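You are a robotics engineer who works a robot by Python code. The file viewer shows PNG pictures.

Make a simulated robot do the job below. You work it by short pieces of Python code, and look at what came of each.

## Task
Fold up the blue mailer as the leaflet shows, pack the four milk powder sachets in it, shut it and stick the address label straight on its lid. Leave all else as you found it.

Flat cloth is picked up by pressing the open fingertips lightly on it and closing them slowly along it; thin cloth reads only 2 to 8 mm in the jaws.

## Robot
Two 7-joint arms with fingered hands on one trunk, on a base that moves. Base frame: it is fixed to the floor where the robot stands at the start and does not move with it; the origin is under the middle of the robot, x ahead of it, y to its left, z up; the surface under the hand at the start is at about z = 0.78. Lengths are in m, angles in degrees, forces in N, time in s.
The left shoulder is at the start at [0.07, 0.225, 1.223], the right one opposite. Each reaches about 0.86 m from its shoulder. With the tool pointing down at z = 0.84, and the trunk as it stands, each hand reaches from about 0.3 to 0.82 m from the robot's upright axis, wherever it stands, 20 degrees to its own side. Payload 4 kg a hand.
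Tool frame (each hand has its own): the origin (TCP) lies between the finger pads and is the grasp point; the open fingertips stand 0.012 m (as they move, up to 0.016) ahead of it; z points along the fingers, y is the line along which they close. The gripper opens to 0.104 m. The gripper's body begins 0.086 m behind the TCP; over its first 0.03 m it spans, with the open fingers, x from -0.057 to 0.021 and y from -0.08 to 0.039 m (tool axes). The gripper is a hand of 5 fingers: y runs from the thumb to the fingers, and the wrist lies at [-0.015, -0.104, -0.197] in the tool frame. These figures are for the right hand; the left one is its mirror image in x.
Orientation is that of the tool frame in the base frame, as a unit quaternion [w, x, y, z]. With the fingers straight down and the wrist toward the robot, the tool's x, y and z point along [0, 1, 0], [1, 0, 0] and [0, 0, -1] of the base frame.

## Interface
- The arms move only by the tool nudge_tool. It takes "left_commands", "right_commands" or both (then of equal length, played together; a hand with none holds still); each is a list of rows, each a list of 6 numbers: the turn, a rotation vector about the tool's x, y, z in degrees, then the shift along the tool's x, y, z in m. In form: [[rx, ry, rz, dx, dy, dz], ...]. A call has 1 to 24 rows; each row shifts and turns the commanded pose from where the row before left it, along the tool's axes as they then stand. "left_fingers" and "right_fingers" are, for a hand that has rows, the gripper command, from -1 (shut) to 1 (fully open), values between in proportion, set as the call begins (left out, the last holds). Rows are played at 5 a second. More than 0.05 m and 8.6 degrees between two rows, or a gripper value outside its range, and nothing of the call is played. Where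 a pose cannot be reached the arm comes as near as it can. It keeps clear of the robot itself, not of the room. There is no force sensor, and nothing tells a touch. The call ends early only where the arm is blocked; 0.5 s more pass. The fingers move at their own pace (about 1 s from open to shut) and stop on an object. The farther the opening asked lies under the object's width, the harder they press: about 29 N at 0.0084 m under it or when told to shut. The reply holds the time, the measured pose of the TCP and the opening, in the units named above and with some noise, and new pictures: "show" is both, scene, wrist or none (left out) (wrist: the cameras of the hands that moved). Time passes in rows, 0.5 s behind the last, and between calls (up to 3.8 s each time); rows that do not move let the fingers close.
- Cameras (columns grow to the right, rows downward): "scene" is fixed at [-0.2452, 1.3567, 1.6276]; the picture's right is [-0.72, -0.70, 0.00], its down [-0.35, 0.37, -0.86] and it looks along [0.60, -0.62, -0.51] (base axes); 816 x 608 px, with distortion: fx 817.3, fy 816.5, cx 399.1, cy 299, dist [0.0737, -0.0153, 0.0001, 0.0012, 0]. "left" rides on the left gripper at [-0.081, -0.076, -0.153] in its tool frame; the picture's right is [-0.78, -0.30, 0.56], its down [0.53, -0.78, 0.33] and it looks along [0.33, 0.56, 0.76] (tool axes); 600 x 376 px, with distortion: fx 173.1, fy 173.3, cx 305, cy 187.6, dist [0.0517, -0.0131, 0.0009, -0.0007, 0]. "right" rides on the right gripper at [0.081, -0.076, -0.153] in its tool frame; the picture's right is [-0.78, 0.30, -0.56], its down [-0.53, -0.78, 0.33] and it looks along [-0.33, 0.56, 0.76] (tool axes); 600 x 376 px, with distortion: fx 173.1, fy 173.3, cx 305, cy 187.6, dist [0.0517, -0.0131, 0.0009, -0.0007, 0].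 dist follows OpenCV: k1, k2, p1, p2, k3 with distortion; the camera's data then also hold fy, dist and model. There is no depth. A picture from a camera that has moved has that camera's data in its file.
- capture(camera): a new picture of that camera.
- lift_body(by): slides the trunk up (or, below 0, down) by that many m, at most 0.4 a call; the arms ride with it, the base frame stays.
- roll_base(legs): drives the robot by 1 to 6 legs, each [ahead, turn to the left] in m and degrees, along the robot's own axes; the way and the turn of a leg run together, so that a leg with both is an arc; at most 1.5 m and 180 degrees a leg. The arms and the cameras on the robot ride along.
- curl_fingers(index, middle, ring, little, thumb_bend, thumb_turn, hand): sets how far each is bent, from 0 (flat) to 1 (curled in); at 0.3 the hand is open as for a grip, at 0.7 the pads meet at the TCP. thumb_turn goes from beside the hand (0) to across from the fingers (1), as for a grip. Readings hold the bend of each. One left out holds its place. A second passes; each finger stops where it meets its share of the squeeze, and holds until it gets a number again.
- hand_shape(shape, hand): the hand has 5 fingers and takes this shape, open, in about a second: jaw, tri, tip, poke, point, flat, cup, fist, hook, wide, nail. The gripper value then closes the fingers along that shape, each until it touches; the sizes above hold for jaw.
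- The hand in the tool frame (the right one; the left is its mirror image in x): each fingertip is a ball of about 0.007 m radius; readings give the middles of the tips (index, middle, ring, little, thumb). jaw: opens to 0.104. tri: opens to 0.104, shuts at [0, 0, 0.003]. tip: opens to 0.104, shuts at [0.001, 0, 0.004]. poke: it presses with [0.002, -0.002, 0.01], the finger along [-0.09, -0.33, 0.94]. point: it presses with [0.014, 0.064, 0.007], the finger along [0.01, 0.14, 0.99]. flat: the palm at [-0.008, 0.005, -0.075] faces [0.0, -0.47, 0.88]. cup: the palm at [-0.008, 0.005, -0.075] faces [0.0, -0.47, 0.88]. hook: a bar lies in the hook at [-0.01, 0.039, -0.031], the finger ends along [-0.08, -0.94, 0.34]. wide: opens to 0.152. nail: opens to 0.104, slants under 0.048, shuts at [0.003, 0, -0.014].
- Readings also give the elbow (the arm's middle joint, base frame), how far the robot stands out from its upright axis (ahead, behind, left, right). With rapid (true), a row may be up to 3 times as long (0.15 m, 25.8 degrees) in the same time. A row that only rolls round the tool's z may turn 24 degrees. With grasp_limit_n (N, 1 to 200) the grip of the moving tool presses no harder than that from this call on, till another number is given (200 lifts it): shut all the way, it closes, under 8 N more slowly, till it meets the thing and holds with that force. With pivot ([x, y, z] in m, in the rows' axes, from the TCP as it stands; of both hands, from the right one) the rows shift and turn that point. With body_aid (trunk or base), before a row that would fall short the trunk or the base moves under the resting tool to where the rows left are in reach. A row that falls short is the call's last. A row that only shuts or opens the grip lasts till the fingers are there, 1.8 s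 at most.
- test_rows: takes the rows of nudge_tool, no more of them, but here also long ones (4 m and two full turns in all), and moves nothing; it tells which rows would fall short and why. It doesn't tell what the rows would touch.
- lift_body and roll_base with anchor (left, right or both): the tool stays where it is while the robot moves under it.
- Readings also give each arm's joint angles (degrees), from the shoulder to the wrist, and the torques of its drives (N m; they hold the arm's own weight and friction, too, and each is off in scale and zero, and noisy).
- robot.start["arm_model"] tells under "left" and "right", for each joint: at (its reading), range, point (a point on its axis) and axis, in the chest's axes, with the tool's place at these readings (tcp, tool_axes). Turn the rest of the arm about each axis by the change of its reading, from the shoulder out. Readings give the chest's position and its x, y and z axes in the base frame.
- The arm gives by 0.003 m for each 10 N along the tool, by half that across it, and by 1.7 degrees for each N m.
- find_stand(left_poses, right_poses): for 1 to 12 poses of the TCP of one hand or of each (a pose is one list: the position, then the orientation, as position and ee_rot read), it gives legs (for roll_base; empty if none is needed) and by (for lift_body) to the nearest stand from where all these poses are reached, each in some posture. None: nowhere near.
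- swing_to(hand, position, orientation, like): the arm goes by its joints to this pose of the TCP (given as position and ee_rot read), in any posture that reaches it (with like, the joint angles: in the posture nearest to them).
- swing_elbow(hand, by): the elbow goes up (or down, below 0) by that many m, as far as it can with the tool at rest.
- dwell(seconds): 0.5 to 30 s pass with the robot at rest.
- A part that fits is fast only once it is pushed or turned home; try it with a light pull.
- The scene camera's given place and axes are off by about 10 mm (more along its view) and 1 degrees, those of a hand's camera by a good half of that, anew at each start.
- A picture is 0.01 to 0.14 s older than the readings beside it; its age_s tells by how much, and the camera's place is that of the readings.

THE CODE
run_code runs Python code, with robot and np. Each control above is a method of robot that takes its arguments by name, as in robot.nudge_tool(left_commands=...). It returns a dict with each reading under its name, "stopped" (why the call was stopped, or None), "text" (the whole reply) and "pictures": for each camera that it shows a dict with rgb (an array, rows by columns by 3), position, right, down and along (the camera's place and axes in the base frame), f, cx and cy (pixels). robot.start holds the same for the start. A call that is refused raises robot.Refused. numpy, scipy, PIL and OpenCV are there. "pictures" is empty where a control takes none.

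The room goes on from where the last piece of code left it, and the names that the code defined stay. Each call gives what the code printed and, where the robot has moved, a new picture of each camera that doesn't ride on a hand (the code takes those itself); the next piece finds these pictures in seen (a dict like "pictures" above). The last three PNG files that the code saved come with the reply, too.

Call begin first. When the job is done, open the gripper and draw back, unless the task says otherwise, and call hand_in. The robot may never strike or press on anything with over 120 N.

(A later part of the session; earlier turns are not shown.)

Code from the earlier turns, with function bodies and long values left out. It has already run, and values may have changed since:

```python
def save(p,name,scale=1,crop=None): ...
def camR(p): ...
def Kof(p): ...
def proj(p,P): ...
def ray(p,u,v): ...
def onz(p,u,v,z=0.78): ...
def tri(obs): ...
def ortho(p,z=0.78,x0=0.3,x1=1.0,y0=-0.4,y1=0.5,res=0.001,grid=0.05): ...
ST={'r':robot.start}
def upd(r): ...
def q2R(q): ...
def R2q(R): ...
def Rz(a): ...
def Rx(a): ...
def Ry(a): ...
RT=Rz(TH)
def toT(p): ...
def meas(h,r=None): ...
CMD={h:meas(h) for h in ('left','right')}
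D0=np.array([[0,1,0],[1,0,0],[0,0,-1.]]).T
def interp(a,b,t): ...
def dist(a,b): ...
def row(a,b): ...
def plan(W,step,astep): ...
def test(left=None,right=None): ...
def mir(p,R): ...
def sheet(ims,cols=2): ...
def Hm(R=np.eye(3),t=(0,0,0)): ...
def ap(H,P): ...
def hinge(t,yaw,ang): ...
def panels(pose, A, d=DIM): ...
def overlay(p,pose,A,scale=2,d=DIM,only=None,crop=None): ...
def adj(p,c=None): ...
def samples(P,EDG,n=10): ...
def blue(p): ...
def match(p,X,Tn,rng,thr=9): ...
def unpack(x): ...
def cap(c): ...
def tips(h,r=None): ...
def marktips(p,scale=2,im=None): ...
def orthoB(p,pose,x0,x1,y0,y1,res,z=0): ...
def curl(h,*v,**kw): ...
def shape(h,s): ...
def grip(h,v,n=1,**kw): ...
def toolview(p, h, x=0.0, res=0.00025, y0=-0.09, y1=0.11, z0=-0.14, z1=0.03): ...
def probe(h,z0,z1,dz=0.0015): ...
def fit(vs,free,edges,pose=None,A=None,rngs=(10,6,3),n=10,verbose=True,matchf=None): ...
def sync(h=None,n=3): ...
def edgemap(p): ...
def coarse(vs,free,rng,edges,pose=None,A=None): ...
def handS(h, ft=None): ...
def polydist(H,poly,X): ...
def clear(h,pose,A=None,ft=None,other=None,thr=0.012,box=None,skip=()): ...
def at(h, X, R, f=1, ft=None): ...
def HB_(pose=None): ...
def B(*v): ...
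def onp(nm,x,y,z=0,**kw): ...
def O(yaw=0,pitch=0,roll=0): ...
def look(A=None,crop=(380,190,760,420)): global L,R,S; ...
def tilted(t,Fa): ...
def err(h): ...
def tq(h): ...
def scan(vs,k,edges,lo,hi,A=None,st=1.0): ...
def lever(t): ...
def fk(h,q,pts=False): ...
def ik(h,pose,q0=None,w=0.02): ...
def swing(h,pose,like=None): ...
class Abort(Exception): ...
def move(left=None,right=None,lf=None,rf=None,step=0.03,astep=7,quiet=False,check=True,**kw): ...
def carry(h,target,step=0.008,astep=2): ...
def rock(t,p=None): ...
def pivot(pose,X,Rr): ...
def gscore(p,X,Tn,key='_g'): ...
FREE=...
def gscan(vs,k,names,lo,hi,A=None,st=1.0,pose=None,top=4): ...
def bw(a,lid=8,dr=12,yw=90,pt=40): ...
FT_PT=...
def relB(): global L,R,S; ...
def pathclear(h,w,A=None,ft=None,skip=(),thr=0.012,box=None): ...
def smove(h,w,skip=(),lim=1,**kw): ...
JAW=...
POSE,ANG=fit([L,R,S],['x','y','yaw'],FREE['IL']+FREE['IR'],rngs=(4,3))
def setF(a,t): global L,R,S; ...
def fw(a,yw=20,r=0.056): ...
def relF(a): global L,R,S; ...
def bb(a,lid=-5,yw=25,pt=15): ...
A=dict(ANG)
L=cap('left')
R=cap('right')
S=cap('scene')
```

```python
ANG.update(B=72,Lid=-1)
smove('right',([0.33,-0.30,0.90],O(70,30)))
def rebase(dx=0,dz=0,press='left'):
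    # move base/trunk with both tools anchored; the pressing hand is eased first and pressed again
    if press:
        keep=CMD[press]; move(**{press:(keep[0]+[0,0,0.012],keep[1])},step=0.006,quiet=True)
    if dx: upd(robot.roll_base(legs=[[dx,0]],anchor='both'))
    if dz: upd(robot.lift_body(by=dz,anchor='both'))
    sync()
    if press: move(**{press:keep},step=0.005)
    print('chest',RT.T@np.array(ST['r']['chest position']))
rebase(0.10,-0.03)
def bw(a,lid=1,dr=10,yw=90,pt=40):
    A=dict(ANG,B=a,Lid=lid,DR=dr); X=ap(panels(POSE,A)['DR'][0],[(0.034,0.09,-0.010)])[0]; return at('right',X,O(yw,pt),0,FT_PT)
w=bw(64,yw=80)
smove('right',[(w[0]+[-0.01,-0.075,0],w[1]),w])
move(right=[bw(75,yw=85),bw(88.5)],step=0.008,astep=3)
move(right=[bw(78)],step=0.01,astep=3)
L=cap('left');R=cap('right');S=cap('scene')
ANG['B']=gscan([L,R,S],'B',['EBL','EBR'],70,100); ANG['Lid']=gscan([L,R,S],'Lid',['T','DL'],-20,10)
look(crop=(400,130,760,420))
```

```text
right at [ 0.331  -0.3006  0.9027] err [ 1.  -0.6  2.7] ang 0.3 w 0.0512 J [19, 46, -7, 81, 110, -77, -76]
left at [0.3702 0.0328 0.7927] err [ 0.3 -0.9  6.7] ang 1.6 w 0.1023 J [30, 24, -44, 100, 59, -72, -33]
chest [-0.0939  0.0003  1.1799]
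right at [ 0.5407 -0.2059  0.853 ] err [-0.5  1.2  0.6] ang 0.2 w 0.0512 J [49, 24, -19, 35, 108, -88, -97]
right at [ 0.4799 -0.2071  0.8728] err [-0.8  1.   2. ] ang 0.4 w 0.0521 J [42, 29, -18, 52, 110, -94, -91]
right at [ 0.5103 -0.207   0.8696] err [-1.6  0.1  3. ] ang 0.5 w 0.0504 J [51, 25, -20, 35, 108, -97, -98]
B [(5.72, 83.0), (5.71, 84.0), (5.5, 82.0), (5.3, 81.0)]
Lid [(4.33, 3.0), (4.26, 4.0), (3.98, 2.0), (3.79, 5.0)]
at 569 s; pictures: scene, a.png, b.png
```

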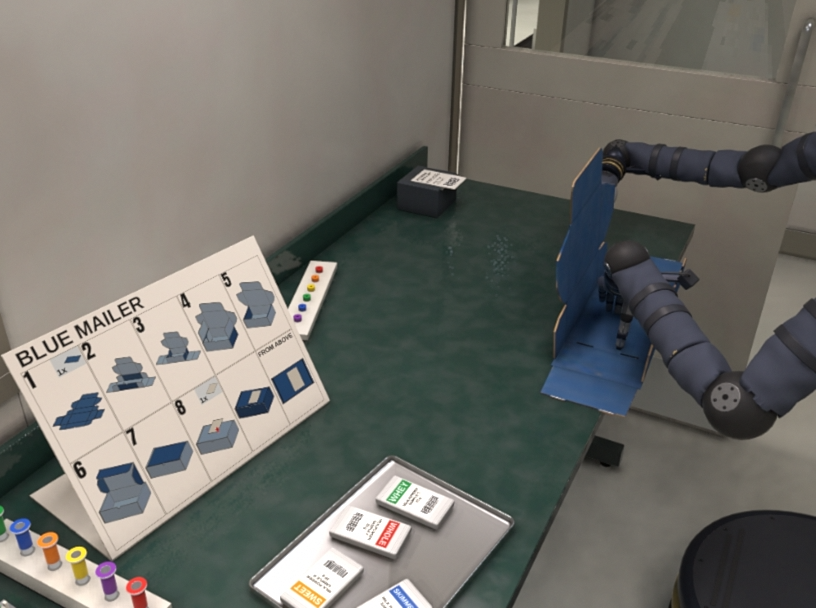

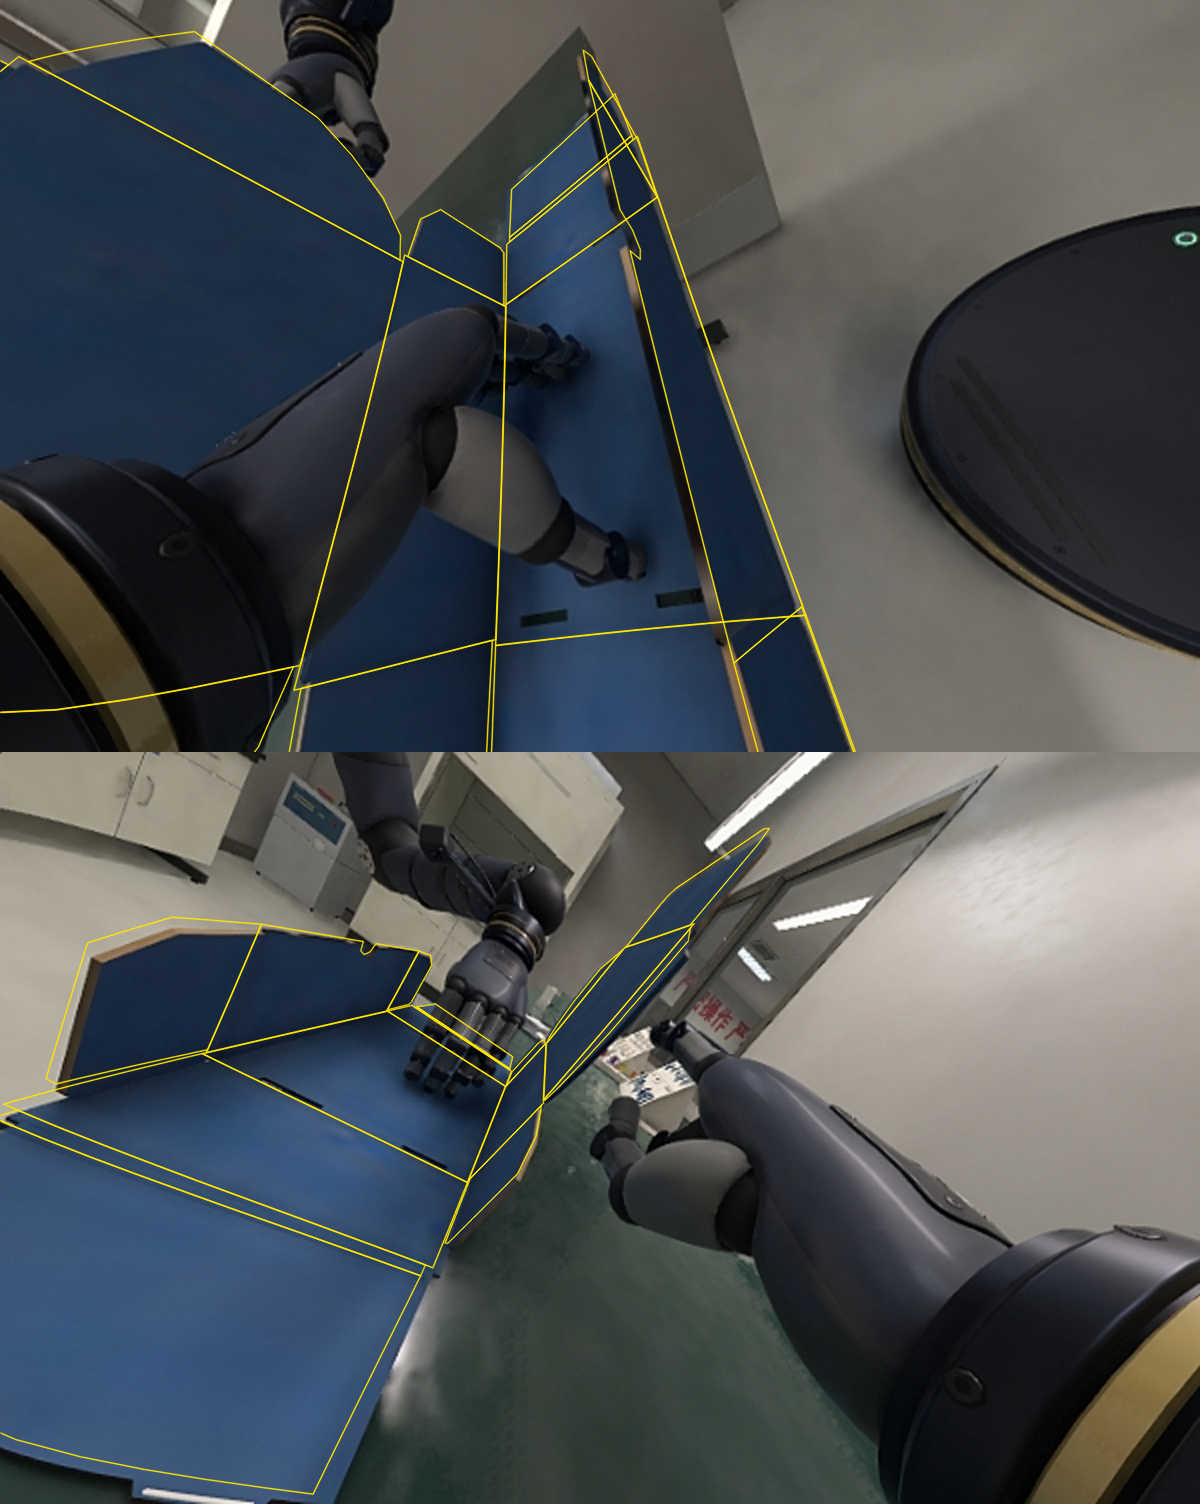

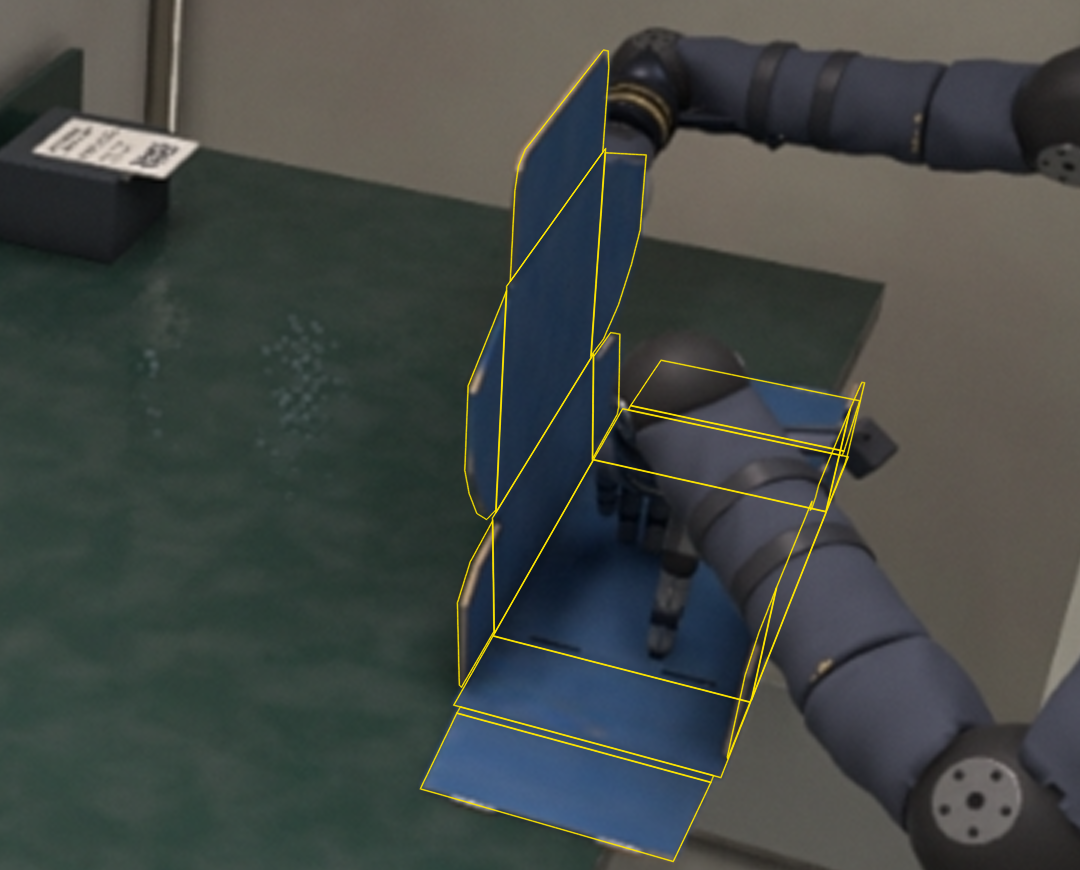

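```python
move(right=[bw(85),bw(92)],step=0.006,astep=3,quiet=True); move(right=bw(80),step=0.01,quiet=True)
L=cap('left');R=cap('right');S=cap('scene')
ANG['Lid']=0.5; ANG['B']=gscan([L,R,S],'B',['EBL','EBR','T','DL'],80,100)
POSE,ANG=fit([L,R,S],['x','y','yaw'],FREE['IL']+FREE['IR'],rngs=(6,4,3))
FTP={'right':FT_PT,'left':FT_PT*[-1,1,1]}
def ear(nm,a,yw,pt=15,r=0.058,hh=0.04,off=0.009):
    h='right' if nm[-1]=='R' else 'left'; sg=1 if nm in ('EBR','EFL') else -1; s=1 if h=='right' else -1
    return at(h,onp(nm,r,sg*hh,-off,**{nm:a}),O(POSE[3]+s*yw,pt),0,FTP[h])
EBP=[(-15,92),(0,92),(25,90),(50,85),(75,80),(95,76),(114,72)]
EFP=[(-15,40),(0,40),(25,48),(50,58),(75,68),(95,75),(114,80)]
for nm,PP in (('EBR',EBP),('EFR',EFP)):
    for a,yw in PP:
        w=ear(nm,a,yw); print(nm,a,clear('right',w,dict(ANG,**{nm:max(a,0)}),FT_PT,other=meas('left')),np.round(ik('right',w)[0]),clear('left',meas('left'),dict(ANG,**{nm:max(a,0)}),skip=('bot',)))
```

```text
B [(5.28, 85.0), (4.86, 86.0), (4.79, 84.0), (4.39, 87.0)]
fit n 84 med 0.31 {'x': 0.3821, 'y': -0.0073, 'yaw': 2.5}
EBR -15 {'table': ('th2', 10)} [  61.   20.  -25.   12.   81.  -94. -115.] {'table': ('thT', 3)}
EBR 0 {'EBR': ('idx2', -1), 'IR': ('th2', 11), 'table': ('th2', 12)} [  52.   24.  -25.   29.   85.  -95. -107.] {'table': ('thT', 3)}
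EBR 25 {'EBR': ('idxT', 1), 'IR': ('th2', 11)} [ 42.  30. -23.  49.  89. -93. -97.] {'table': ('thT', 3)}
EBR 50 {'EBR': ('idxT', 1)} [ 32.  35. -22.  66.  93. -86. -87.] {'table': ('thT', 3)}
EBR 75 {'EBR': ('idxT', 1)} [ 24.  38. -21.  78.  93. -78. -78.] {'table': ('thT', 3)}
EBR 95 {'EBR': ('idxT', 1)} [ 20.  39. -21.  86.  91. -73. -71.] {'table': ('thT', 3)}
EBR 114 {'EBR': ('idxT', 1)} [ 17.  39. -22.  91.  88. -67. -65.] {'table': ('thT', 3)}
EFR -15 {} [  0.  86. -57. 128. -43. -11.  96.] {'table': ('thT', 3)}
EFR 0 {'EFR': ('idxT', 1)} [ -1.  85. -53. 126. -32.  -9.  86.] {'table': ('thT', 3)}
EFR 25 {'EFR': ('idxT', 1)} [ -0.  80. -43. 118.  99. -10. -48.] {'table': ('thT', 3)}
EFR 50 {'EFR': ('idxT', 1)} [-10.  55. -10. 109.  92. -47. -58.] {'table': ('thT', 3)}
EFR 75 {'EFR': ('idxT', 1), 'IR': ('th2', 11)} [  3.  47. -14. 100.  92. -62. -65.] {'table': ('thT', 3)}
EFR 95 {'EFR': ('idxT', 1), 'SR': ('th2', 11), 'RR': ('th2', 11), 'IR': ('th2', 11)} [ 11.  44. -19.  95.  92. -68. -69.] {'table': ('thT', 3)}
EFR 114 {'EFR': ('idxT', 1), 'SR': ('th2', 11)} [ 15.  41. -21.  93.  92. -72. -71.] {'table': ('thT', 3)}
at 576 s; pictures: scene
```

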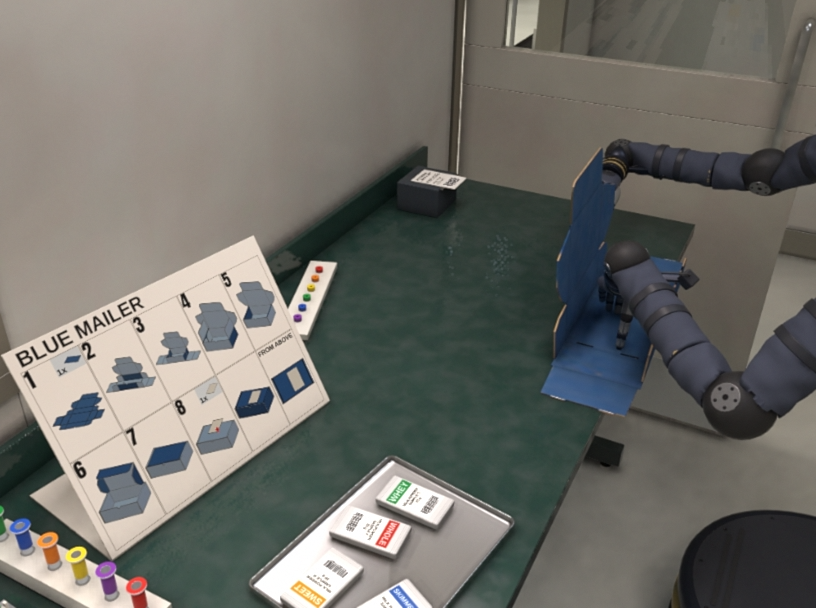

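```python
yaw=POSE[3]; ANG['B']=85.5
A=dict(ANG,B=114,Lid=5,DR=10); res=[]
for lean in (0,10,15,20,25):
    for yw in (-90,-75,-60,-45):
        for x in (-0.015,-0.005,0.005):
            for y in (-0.02,0.03,0.07):
                R_=Rz(yaw)@Ry(-lean)@Rz(yw)@D0
                ft=JAW['left']@R_.T; i=ft[:4,2].argmin(); w=at('left',B(x,y,0.007),R_,int(i),JAW['left'])
                c=clear('left',w,A,JAW['left'],skip=('bot','SL','RL','IL'),thr=0.05); c.pop('table',0)
                res.append((min(v[1] for v in c.values()),lean,yw,x,y,round(float((ft[4,2]-ft[i,2])*1000)),c))
res.sort(key=lambda r:-r[0])
for r in res[:12]: print(r[:6],{k:v for k,v in r[6].items() if v[1]<15})
```

```text
(5, 25, -90, -0.015, 0.07, 3) {'F': ('palm', 10), 'EFL': ('th1', 5), 'Lid': ('lit1', 11), 'DL': ('lit1', 12)}
(4, 20, -90, -0.015, 0.07, 3) {'EFL': ('th1', 13), 'Lid': ('lit1', 4), 'DL': ('cuff', 4)}
(4, 25, -90, -0.015, -0.02, 3) {'F': ('th1', 4), 'Lid': ('lit1', 11), 'DL': ('wrist', 10)}
(4, 25, -90, -0.015, 0.03, 3) {'F': ('th1', 4), 'EFL': ('th1', 4), 'Lid': ('lit1', 11), 'DL': ('cuff', 11)}
(2, 0, -45, -0.015, -0.02, 1) {'F': ('th1', 2)}
(2, 0, -45, -0.015, 0.03, 1) {'F': ('th1', 2)}
(2, 0, -45, -0.015, 0.07, 1) {'F': ('th1', 2), 'EFL': ('th1', 2)}
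(2, 10, -75, -0.015, 0.03, -4) {'F': ('th1', 7), 'B': ('lit1', 9), 'EFL': ('th1', 7), 'Lid': ('lit1', 2), 'DL': ('cuff', 5)}
(2, 10, -75, -0.015, 0.07, -4) {'B': ('lit1', 9), 'EFL': ('th1', 7), 'Lid': ('lit1', 3), 'DL': ('lit1', 2)}
(2, 25, -90, -0.005, 0.03, 3) {'F': ('th1', 13), 'B': ('lit2', 14), 'EFL': ('th1', 14), 'Lid': ('lit1', 2), 'DL': ('cuff', 3)}
(2, 25, -90, -0.005, 0.07, 3) {'B': ('lit2', 14), 'EFL': ('th1', 14), 'Lid': ('lit1', 2), 'DL': ('lit1', 4)}
(2, 25, -75, 0.005, -0.02, -10) {'F': ('th1', 2), 'B': ('lit2', 5), 'Lid': ('lit1', 2)}
at 576 s; pictures: none, as the robot has not moved
```

```python
R_=Rz(yaw)@Ry(-22)@Rz(-90)@D0
w=at('left',B(-0.012,0.045,0.007),R_,0,JAW['left'])
print(clear('left',w,A,JAW['left']))
move(left=(CMD['left'][0]+[0,0,0.025],None),step=0.01,quiet=True)
smove('left',(w[0]+[0.008,0,0.015],w[1]),step=0.015,astep=5)
move(left=(w[0]+[0,0,0.004],w[1]),step=0.006,quiet=True); move(left=(w[0]+[0,0,-0.007],w[1]),step=0.004)
e0=err('left')
for a in (90,100,111):
    move(right=bw(a,lid=3),step=0.008,astep=3,quiet=True); print(a,err('left'),err('right'))
L=cap('left');R=cap('right');S=cap('scene')
A=dict(ANG); A['B']=gscan([L,R,S],'B',['EBL','EBR'],100,125,A); A['Lid']=gscan([L,R,S],'Lid',['T','DL'],-10,15,A)
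save(overlay(S,POSE,A,3,crop=(400,130,760,420)),'c.png')
upd(robot.dwell(seconds=25))
move(right=[bw(a) for a in (100,90,76)],step=0.01,astep=3,quiet=True)
L=cap('left');R=cap('right');S=cap('scene')
ANG['B']=gscan([L,R,S],'B',['EBL','EBR','T','DL'],80,100)
look(crop=(400,130,760,420))
```

```text
{'bot': ('idxT', -1), 'EFL': ('th1', 12), 'Lid': ('lit1', 4), 'DL': ('cuff', 1), 'SL': ('thT', 2), 'table': ('idxT', 2)}
left at [0.3793 0.0948 0.8085] err [ 1.2 -1.4 -0.5] ang 0.3 w 0.1019 J [25, 38, -42, 114, 54, -62, -47]
left at [0.371  0.0966 0.7921] err [0.9 0.4 5.1] ang 1.0 w 0.1029 J [22, 38, -42, 113, 54, -59, -49]
90 [0.5 0.6 4.3] [-1.9  0.7  1.2]
100 [1.1 0.8 4.1] [-0.9  0.2  0.3]
111 [ 1.4 -2.3  5.2] [-0.1 -1.8  0.5]
B [(8.14, 116.0), (8.08, 115.0), (7.4, 117.0), (6.94, 114.0)]
Lid [(5.58, -1.0), (5.49, -2.0), (4.64, -3.0), (4.32, -4.0)]
B [(6.0, 87.0), (5.73, 88.0), (5.5, 86.0), (5.31, 89.0)]
at 617 s; pictures: scene, c.png, a.png, b.png
```

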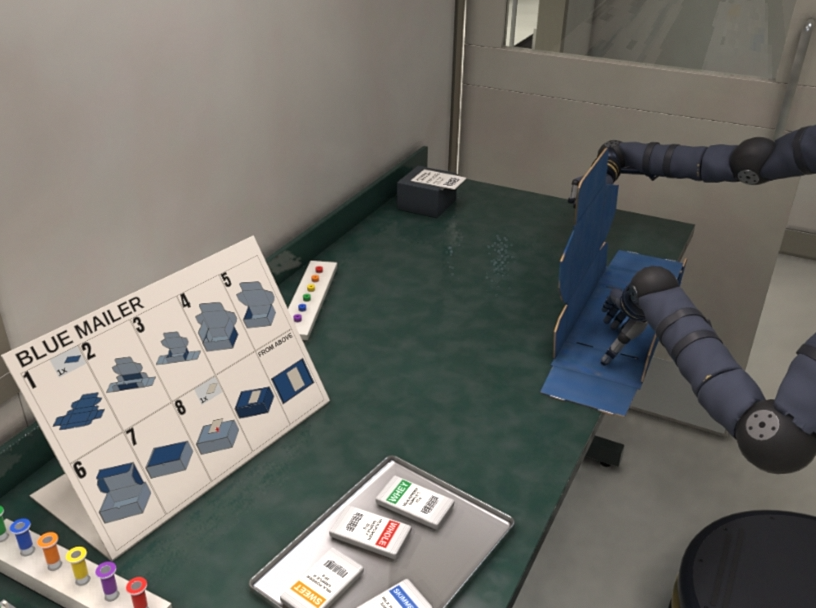

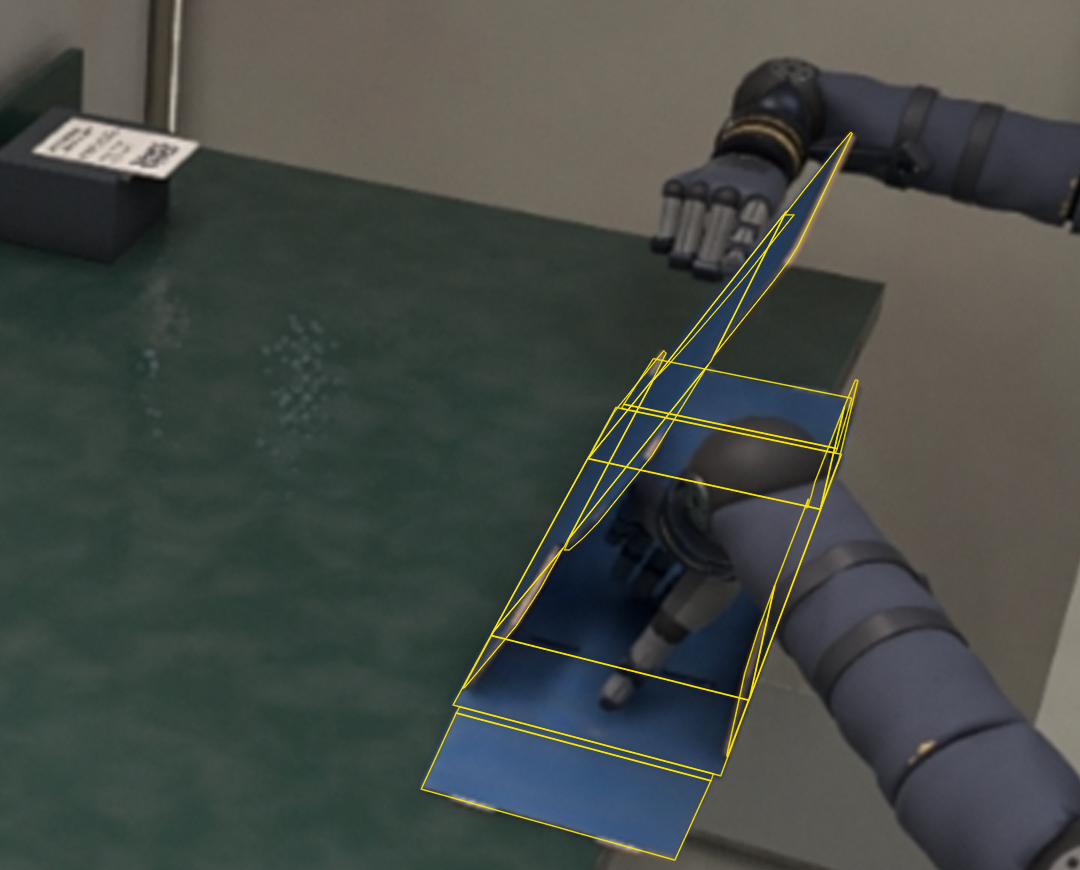

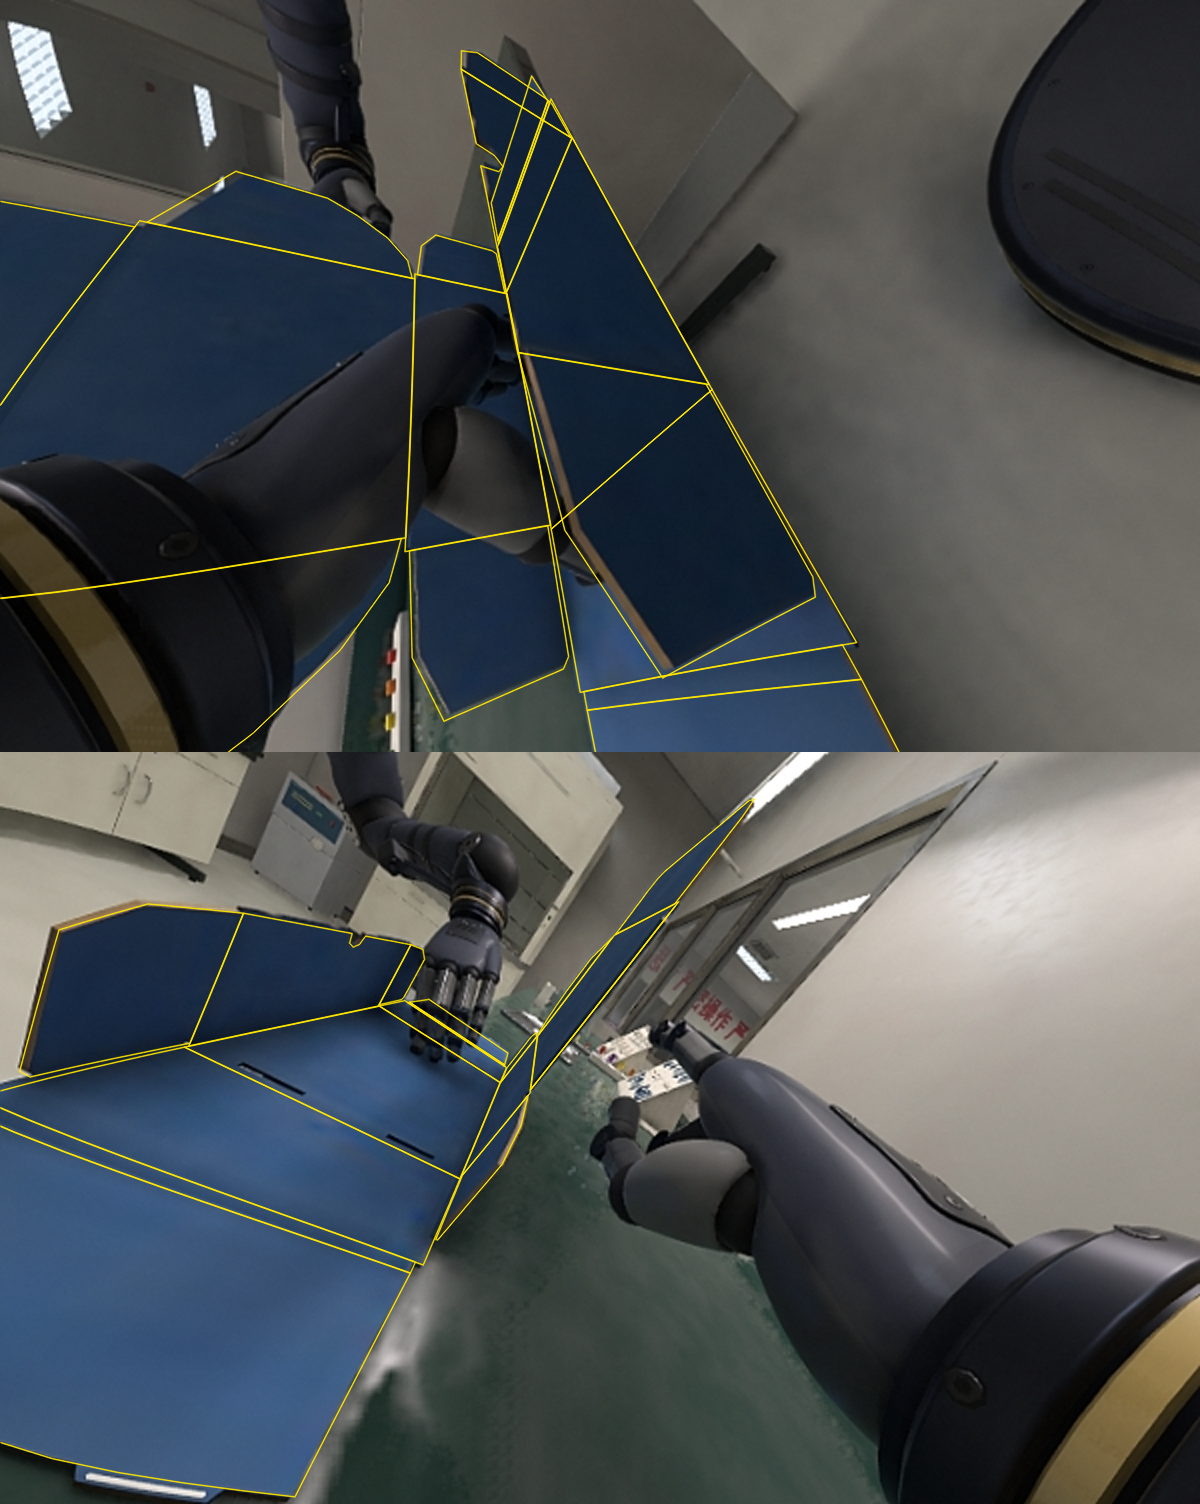

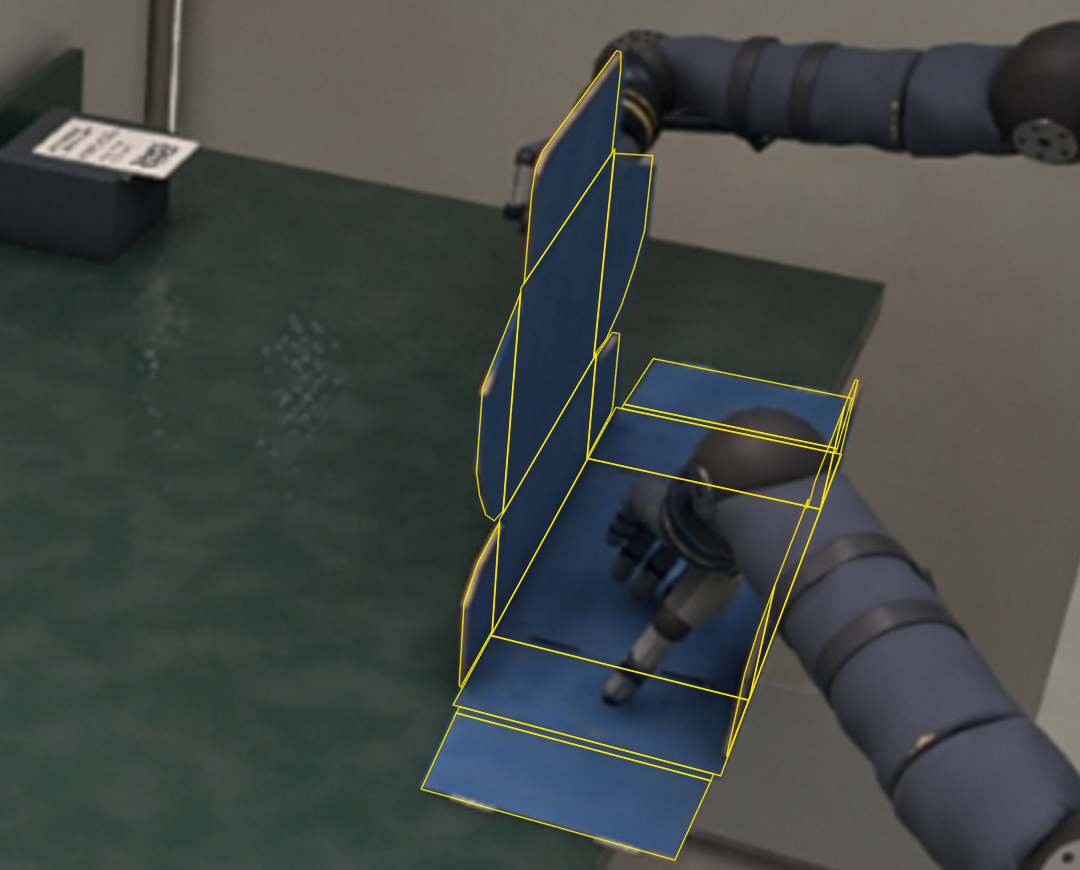

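```python
ANG['B']=87.5
EBP=[(-15,84),(0,88),(25,90),(50,85),(75,80),(95,76),(114,72)]
w=ear('EBR',*EBP[0])
smove('right',[(CMD['right'][0]+[-0.01,-0.06,-0.02],O(85,25)),(w[0]+[0.0,-0.03,0.03],w[1]),w],step=0.015)
ims=[]
for a,yw in EBP[1:]:
    move(right=ear('EBR',a,yw),step=0.006,astep=3,quiet=True)
    if a in (25,75,114):
        print(a,err('left'),err('right'),ST['r']['right_fingertips'][0]); ims.append(overlay(cap('right'),POSE,dict(ANG,EBR=a),1.5,only=['EBR','B']))
upd(robot.dwell(seconds=22))
move(right=[ear('EBR',a,yw) for a,yw in ((95,76),(70,80))],step=0.008,astep=3,quiet=True)
L=cap('left');R=cap('right');S=cap('scene')
ANG['EBR']=gscan([L,R,S],'EBR',['EBR'],60,115); ANG['B']=gscan([L,R,S],'B',['EBL','T','DL'],75,100)
ims.append(overlay(R,POSE,ANG,1.5)); save(sheet(ims),'a.png')
```

```text
near {'IR': ('th2', 11, 1.0), 'table': ('th2', 12, 1.0)}
right at [ 0.4981 -0.2636  0.7698] err [-0.9 -0.9 -0.3] ang 0.2 w 0.0502 J [46, 29, -28, 42, 93, -86, -97]
25 [ 1.3 -1.7  5. ] [-1.   0.1 -0. ] [0.0126, 0.0957, -0.0247]
75 [ 0.9 -1.5  4.7] [-0.5 -0.7 -0.7] [0.0027, 0.1027, -0.0321]
114 [ 0.5 -2.3  4.2] [-1.8 -1.1  0.7] [0.0111, 0.1001, -0.0289]
EBR [(5.24, 87.0), (5.22, 88.0), (5.2, 86.0), (5.17, 89.0)]
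B [(5.28, 75.0), (4.81, 77.0), (4.76, 78.0), (4.74, 76.0)]
at 657 s; pictures: scene, a.png
```

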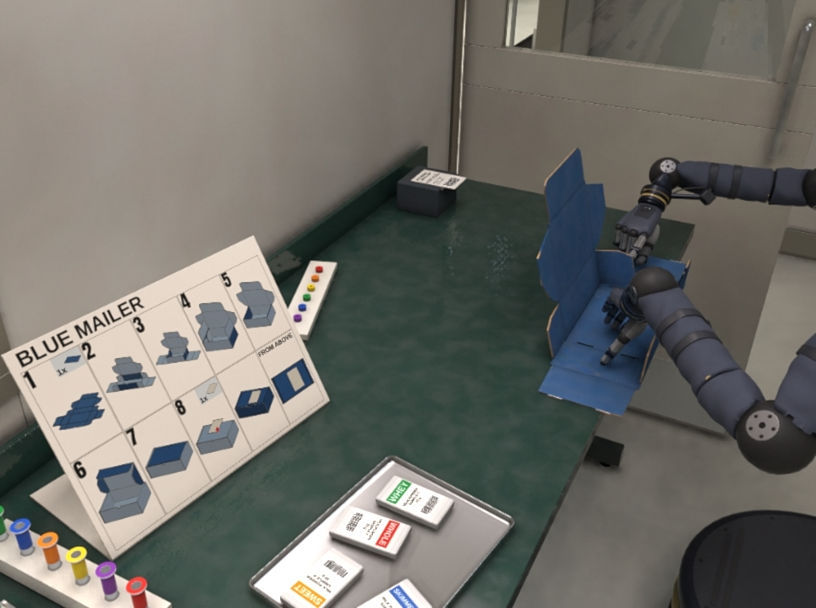

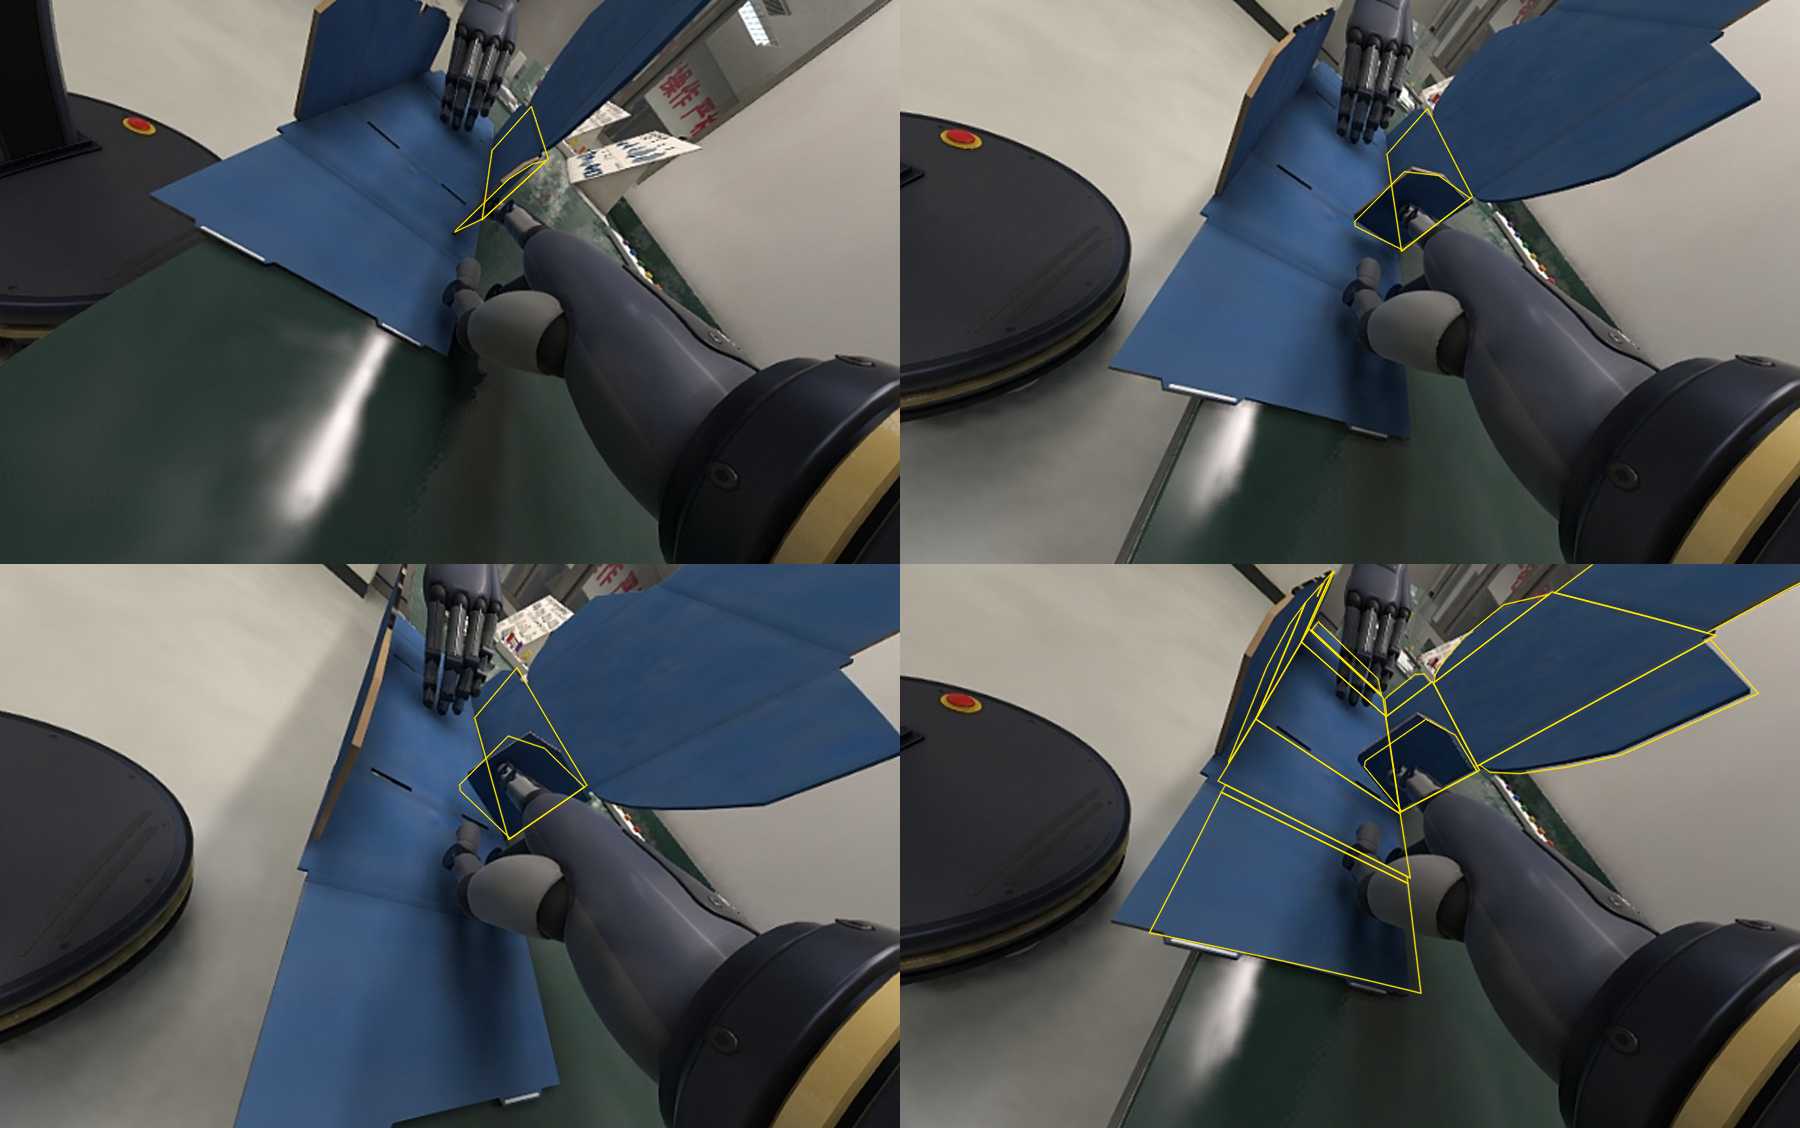

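```python
ANG['B']=75
POSE,ANG=fit([L,R,S],['x','y','yaw'],FREE['IL']+FREE['IR'],rngs=(10,6,4,3))
EFP=[(-15,58),(0,58),(25,60),(50,64),(75,70),(95,76),(114,80)]
for a,yw in EFP: print(a,clear('right',ear('EFR',a,yw),dict(ANG,EFR=max(a,0)),FT_PT,other=meas('left')))
w=ear('EFR',*EFP[0])
smove('right',[(CMD['right'][0]+[-0.01,-0.08,0.015],None),(w[0]+[0.03,-0.07,0.02],O(70,15)),(w[0]+[-0.005,-0.04,0.0],w[1]),w],step=0.02)
ims=[]
for a,yw in EFP[1:]:
    move(right=ear('EFR',a,yw),step=0.006,astep=3,quiet=True)
    if a in (25,75,114):
        print(a,err('left'),err('right'),ST['r']['right_fingertips'][0]); ims.append(overlay(cap('right'),POSE,dict(ANG,EFR=a),1.5,only=['EFR','F']))
upd(robot.dwell(seconds=22))
move(right=[ear('EFR',a,yw) for a,yw in ((95,76),(66,70))],step=0.008,astep=3,quiet=True)
L=cap('left');R=cap('right');S=cap('scene')
ANG['F']=gscan([L,R,S],'F',['EFL','F'],60,100); ANG['EFR']=gscan([L,R,S],'EFR',['EFR'],60,115)
ims.append(overlay(R,POSE,ANG,1.5)); save(sheet(ims),'a.png')
```

```text
fit n 60 med 0.25 {'x': 0.3822, 'y': -0.0078, 'yaw': 1.5}
-15 {}
0 {'EFR': ('idxT', 1)}
25 {'EFR': ('idxT', 1)}
50 {'EFR': ('idxT', 1)}
75 {'EFR': ('idxT', 1), 'IR': ('th2', 11)}
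95 {'EFR': ('idxT', 1), 'SR': ('th2', 11), 'RR': ('th2', 11), 'IR': ('th2', 11)}
114 {'EFR': ('idxT', 1), 'SR': ('th2', 11)}
near {'IR': ('th2', 12, 0.0)}
right at [ 0.252  -0.265   0.7713] err [ 0.9 -1.   0.6] ang 0.1 w 0.0504 J [-31, 57, 3, 117, 95, -42, -62]
25 [ 0.6 -2.6  6.1] [-2.5 -0.7 -0.1] [0.0106, 0.098, -0.0263]
75 [ 1.2 -3.4  6.7] [-0.4 -0.7  1.5] [0.0127, 0.0917, -0.0189]
114 [ 1.1 -3.6  6.9] [-1.5 -0.5  0.4] [0.0026, 0.0972, -0.0257]
F [(5.73, 79.0), (5.6, 80.0), (5.56, 81.0), (5.48, 77.0)]
EFR [(4.68, 109.0), (4.67, 92.0), (4.67, 91.0), (4.63, 90.0)]
at 700 s; pictures: scene, a.png
```

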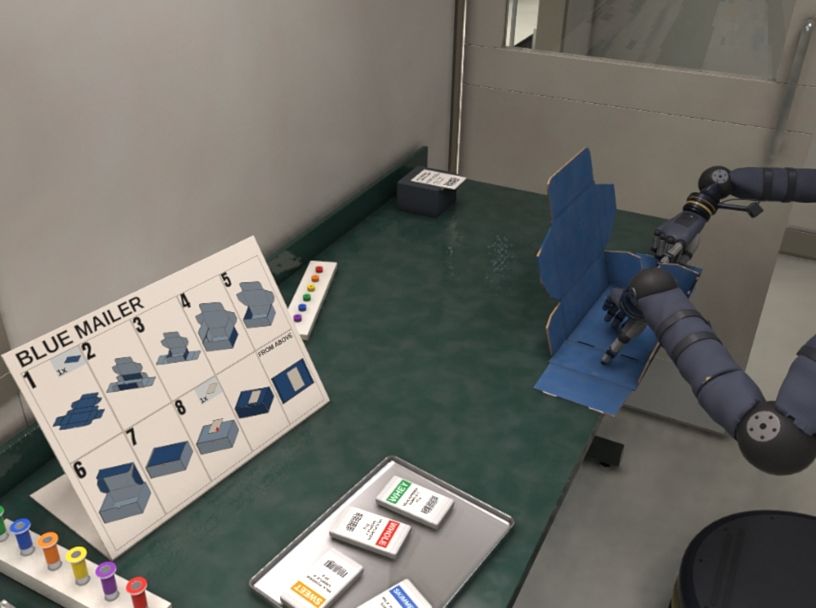

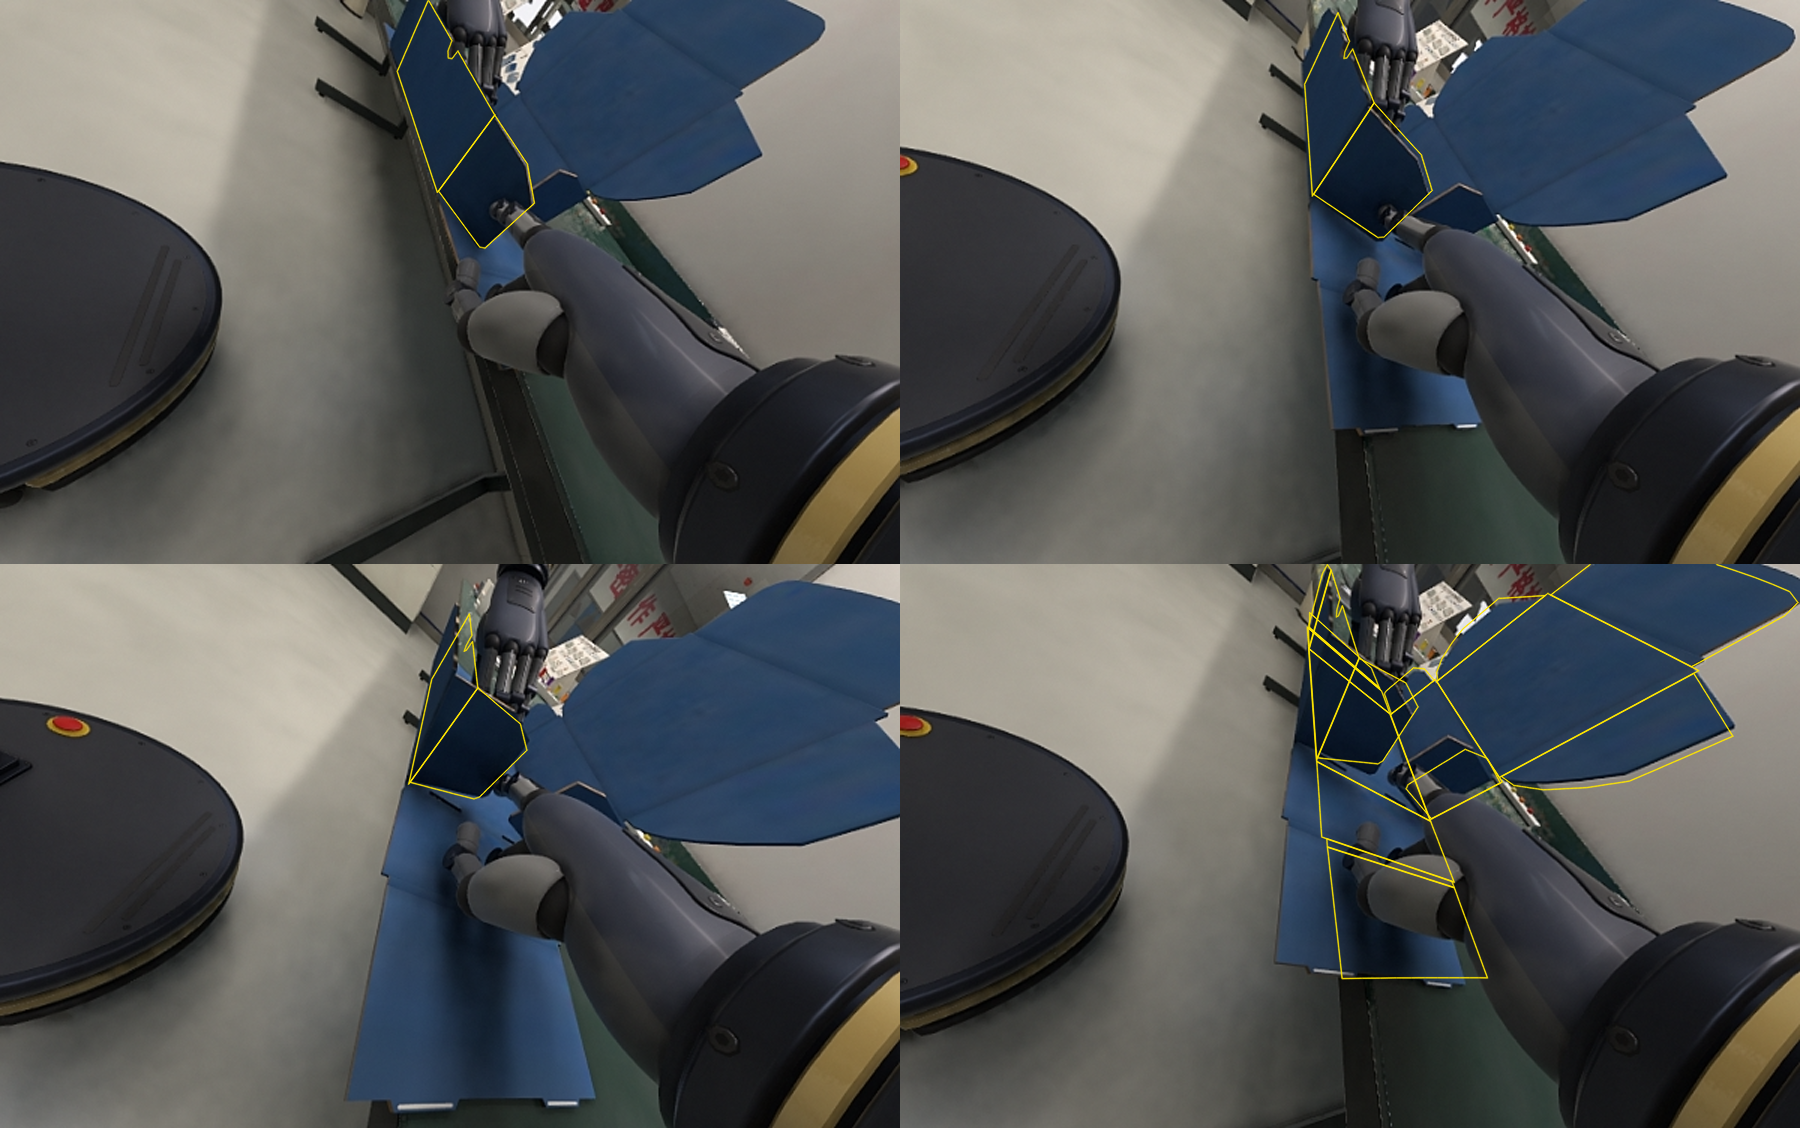

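```python
from scipy.optimize import minimize
from matplotlib.path import Path as MPath
```

```text
Traceback (most recent call last):
  File "code67", line 3, in <module>
    from matplotlib.path import Path as MPath
ModuleNotFoundError: No module named 'matplotlib'
at 700 s; pictures: none, as the robot has not moved
```

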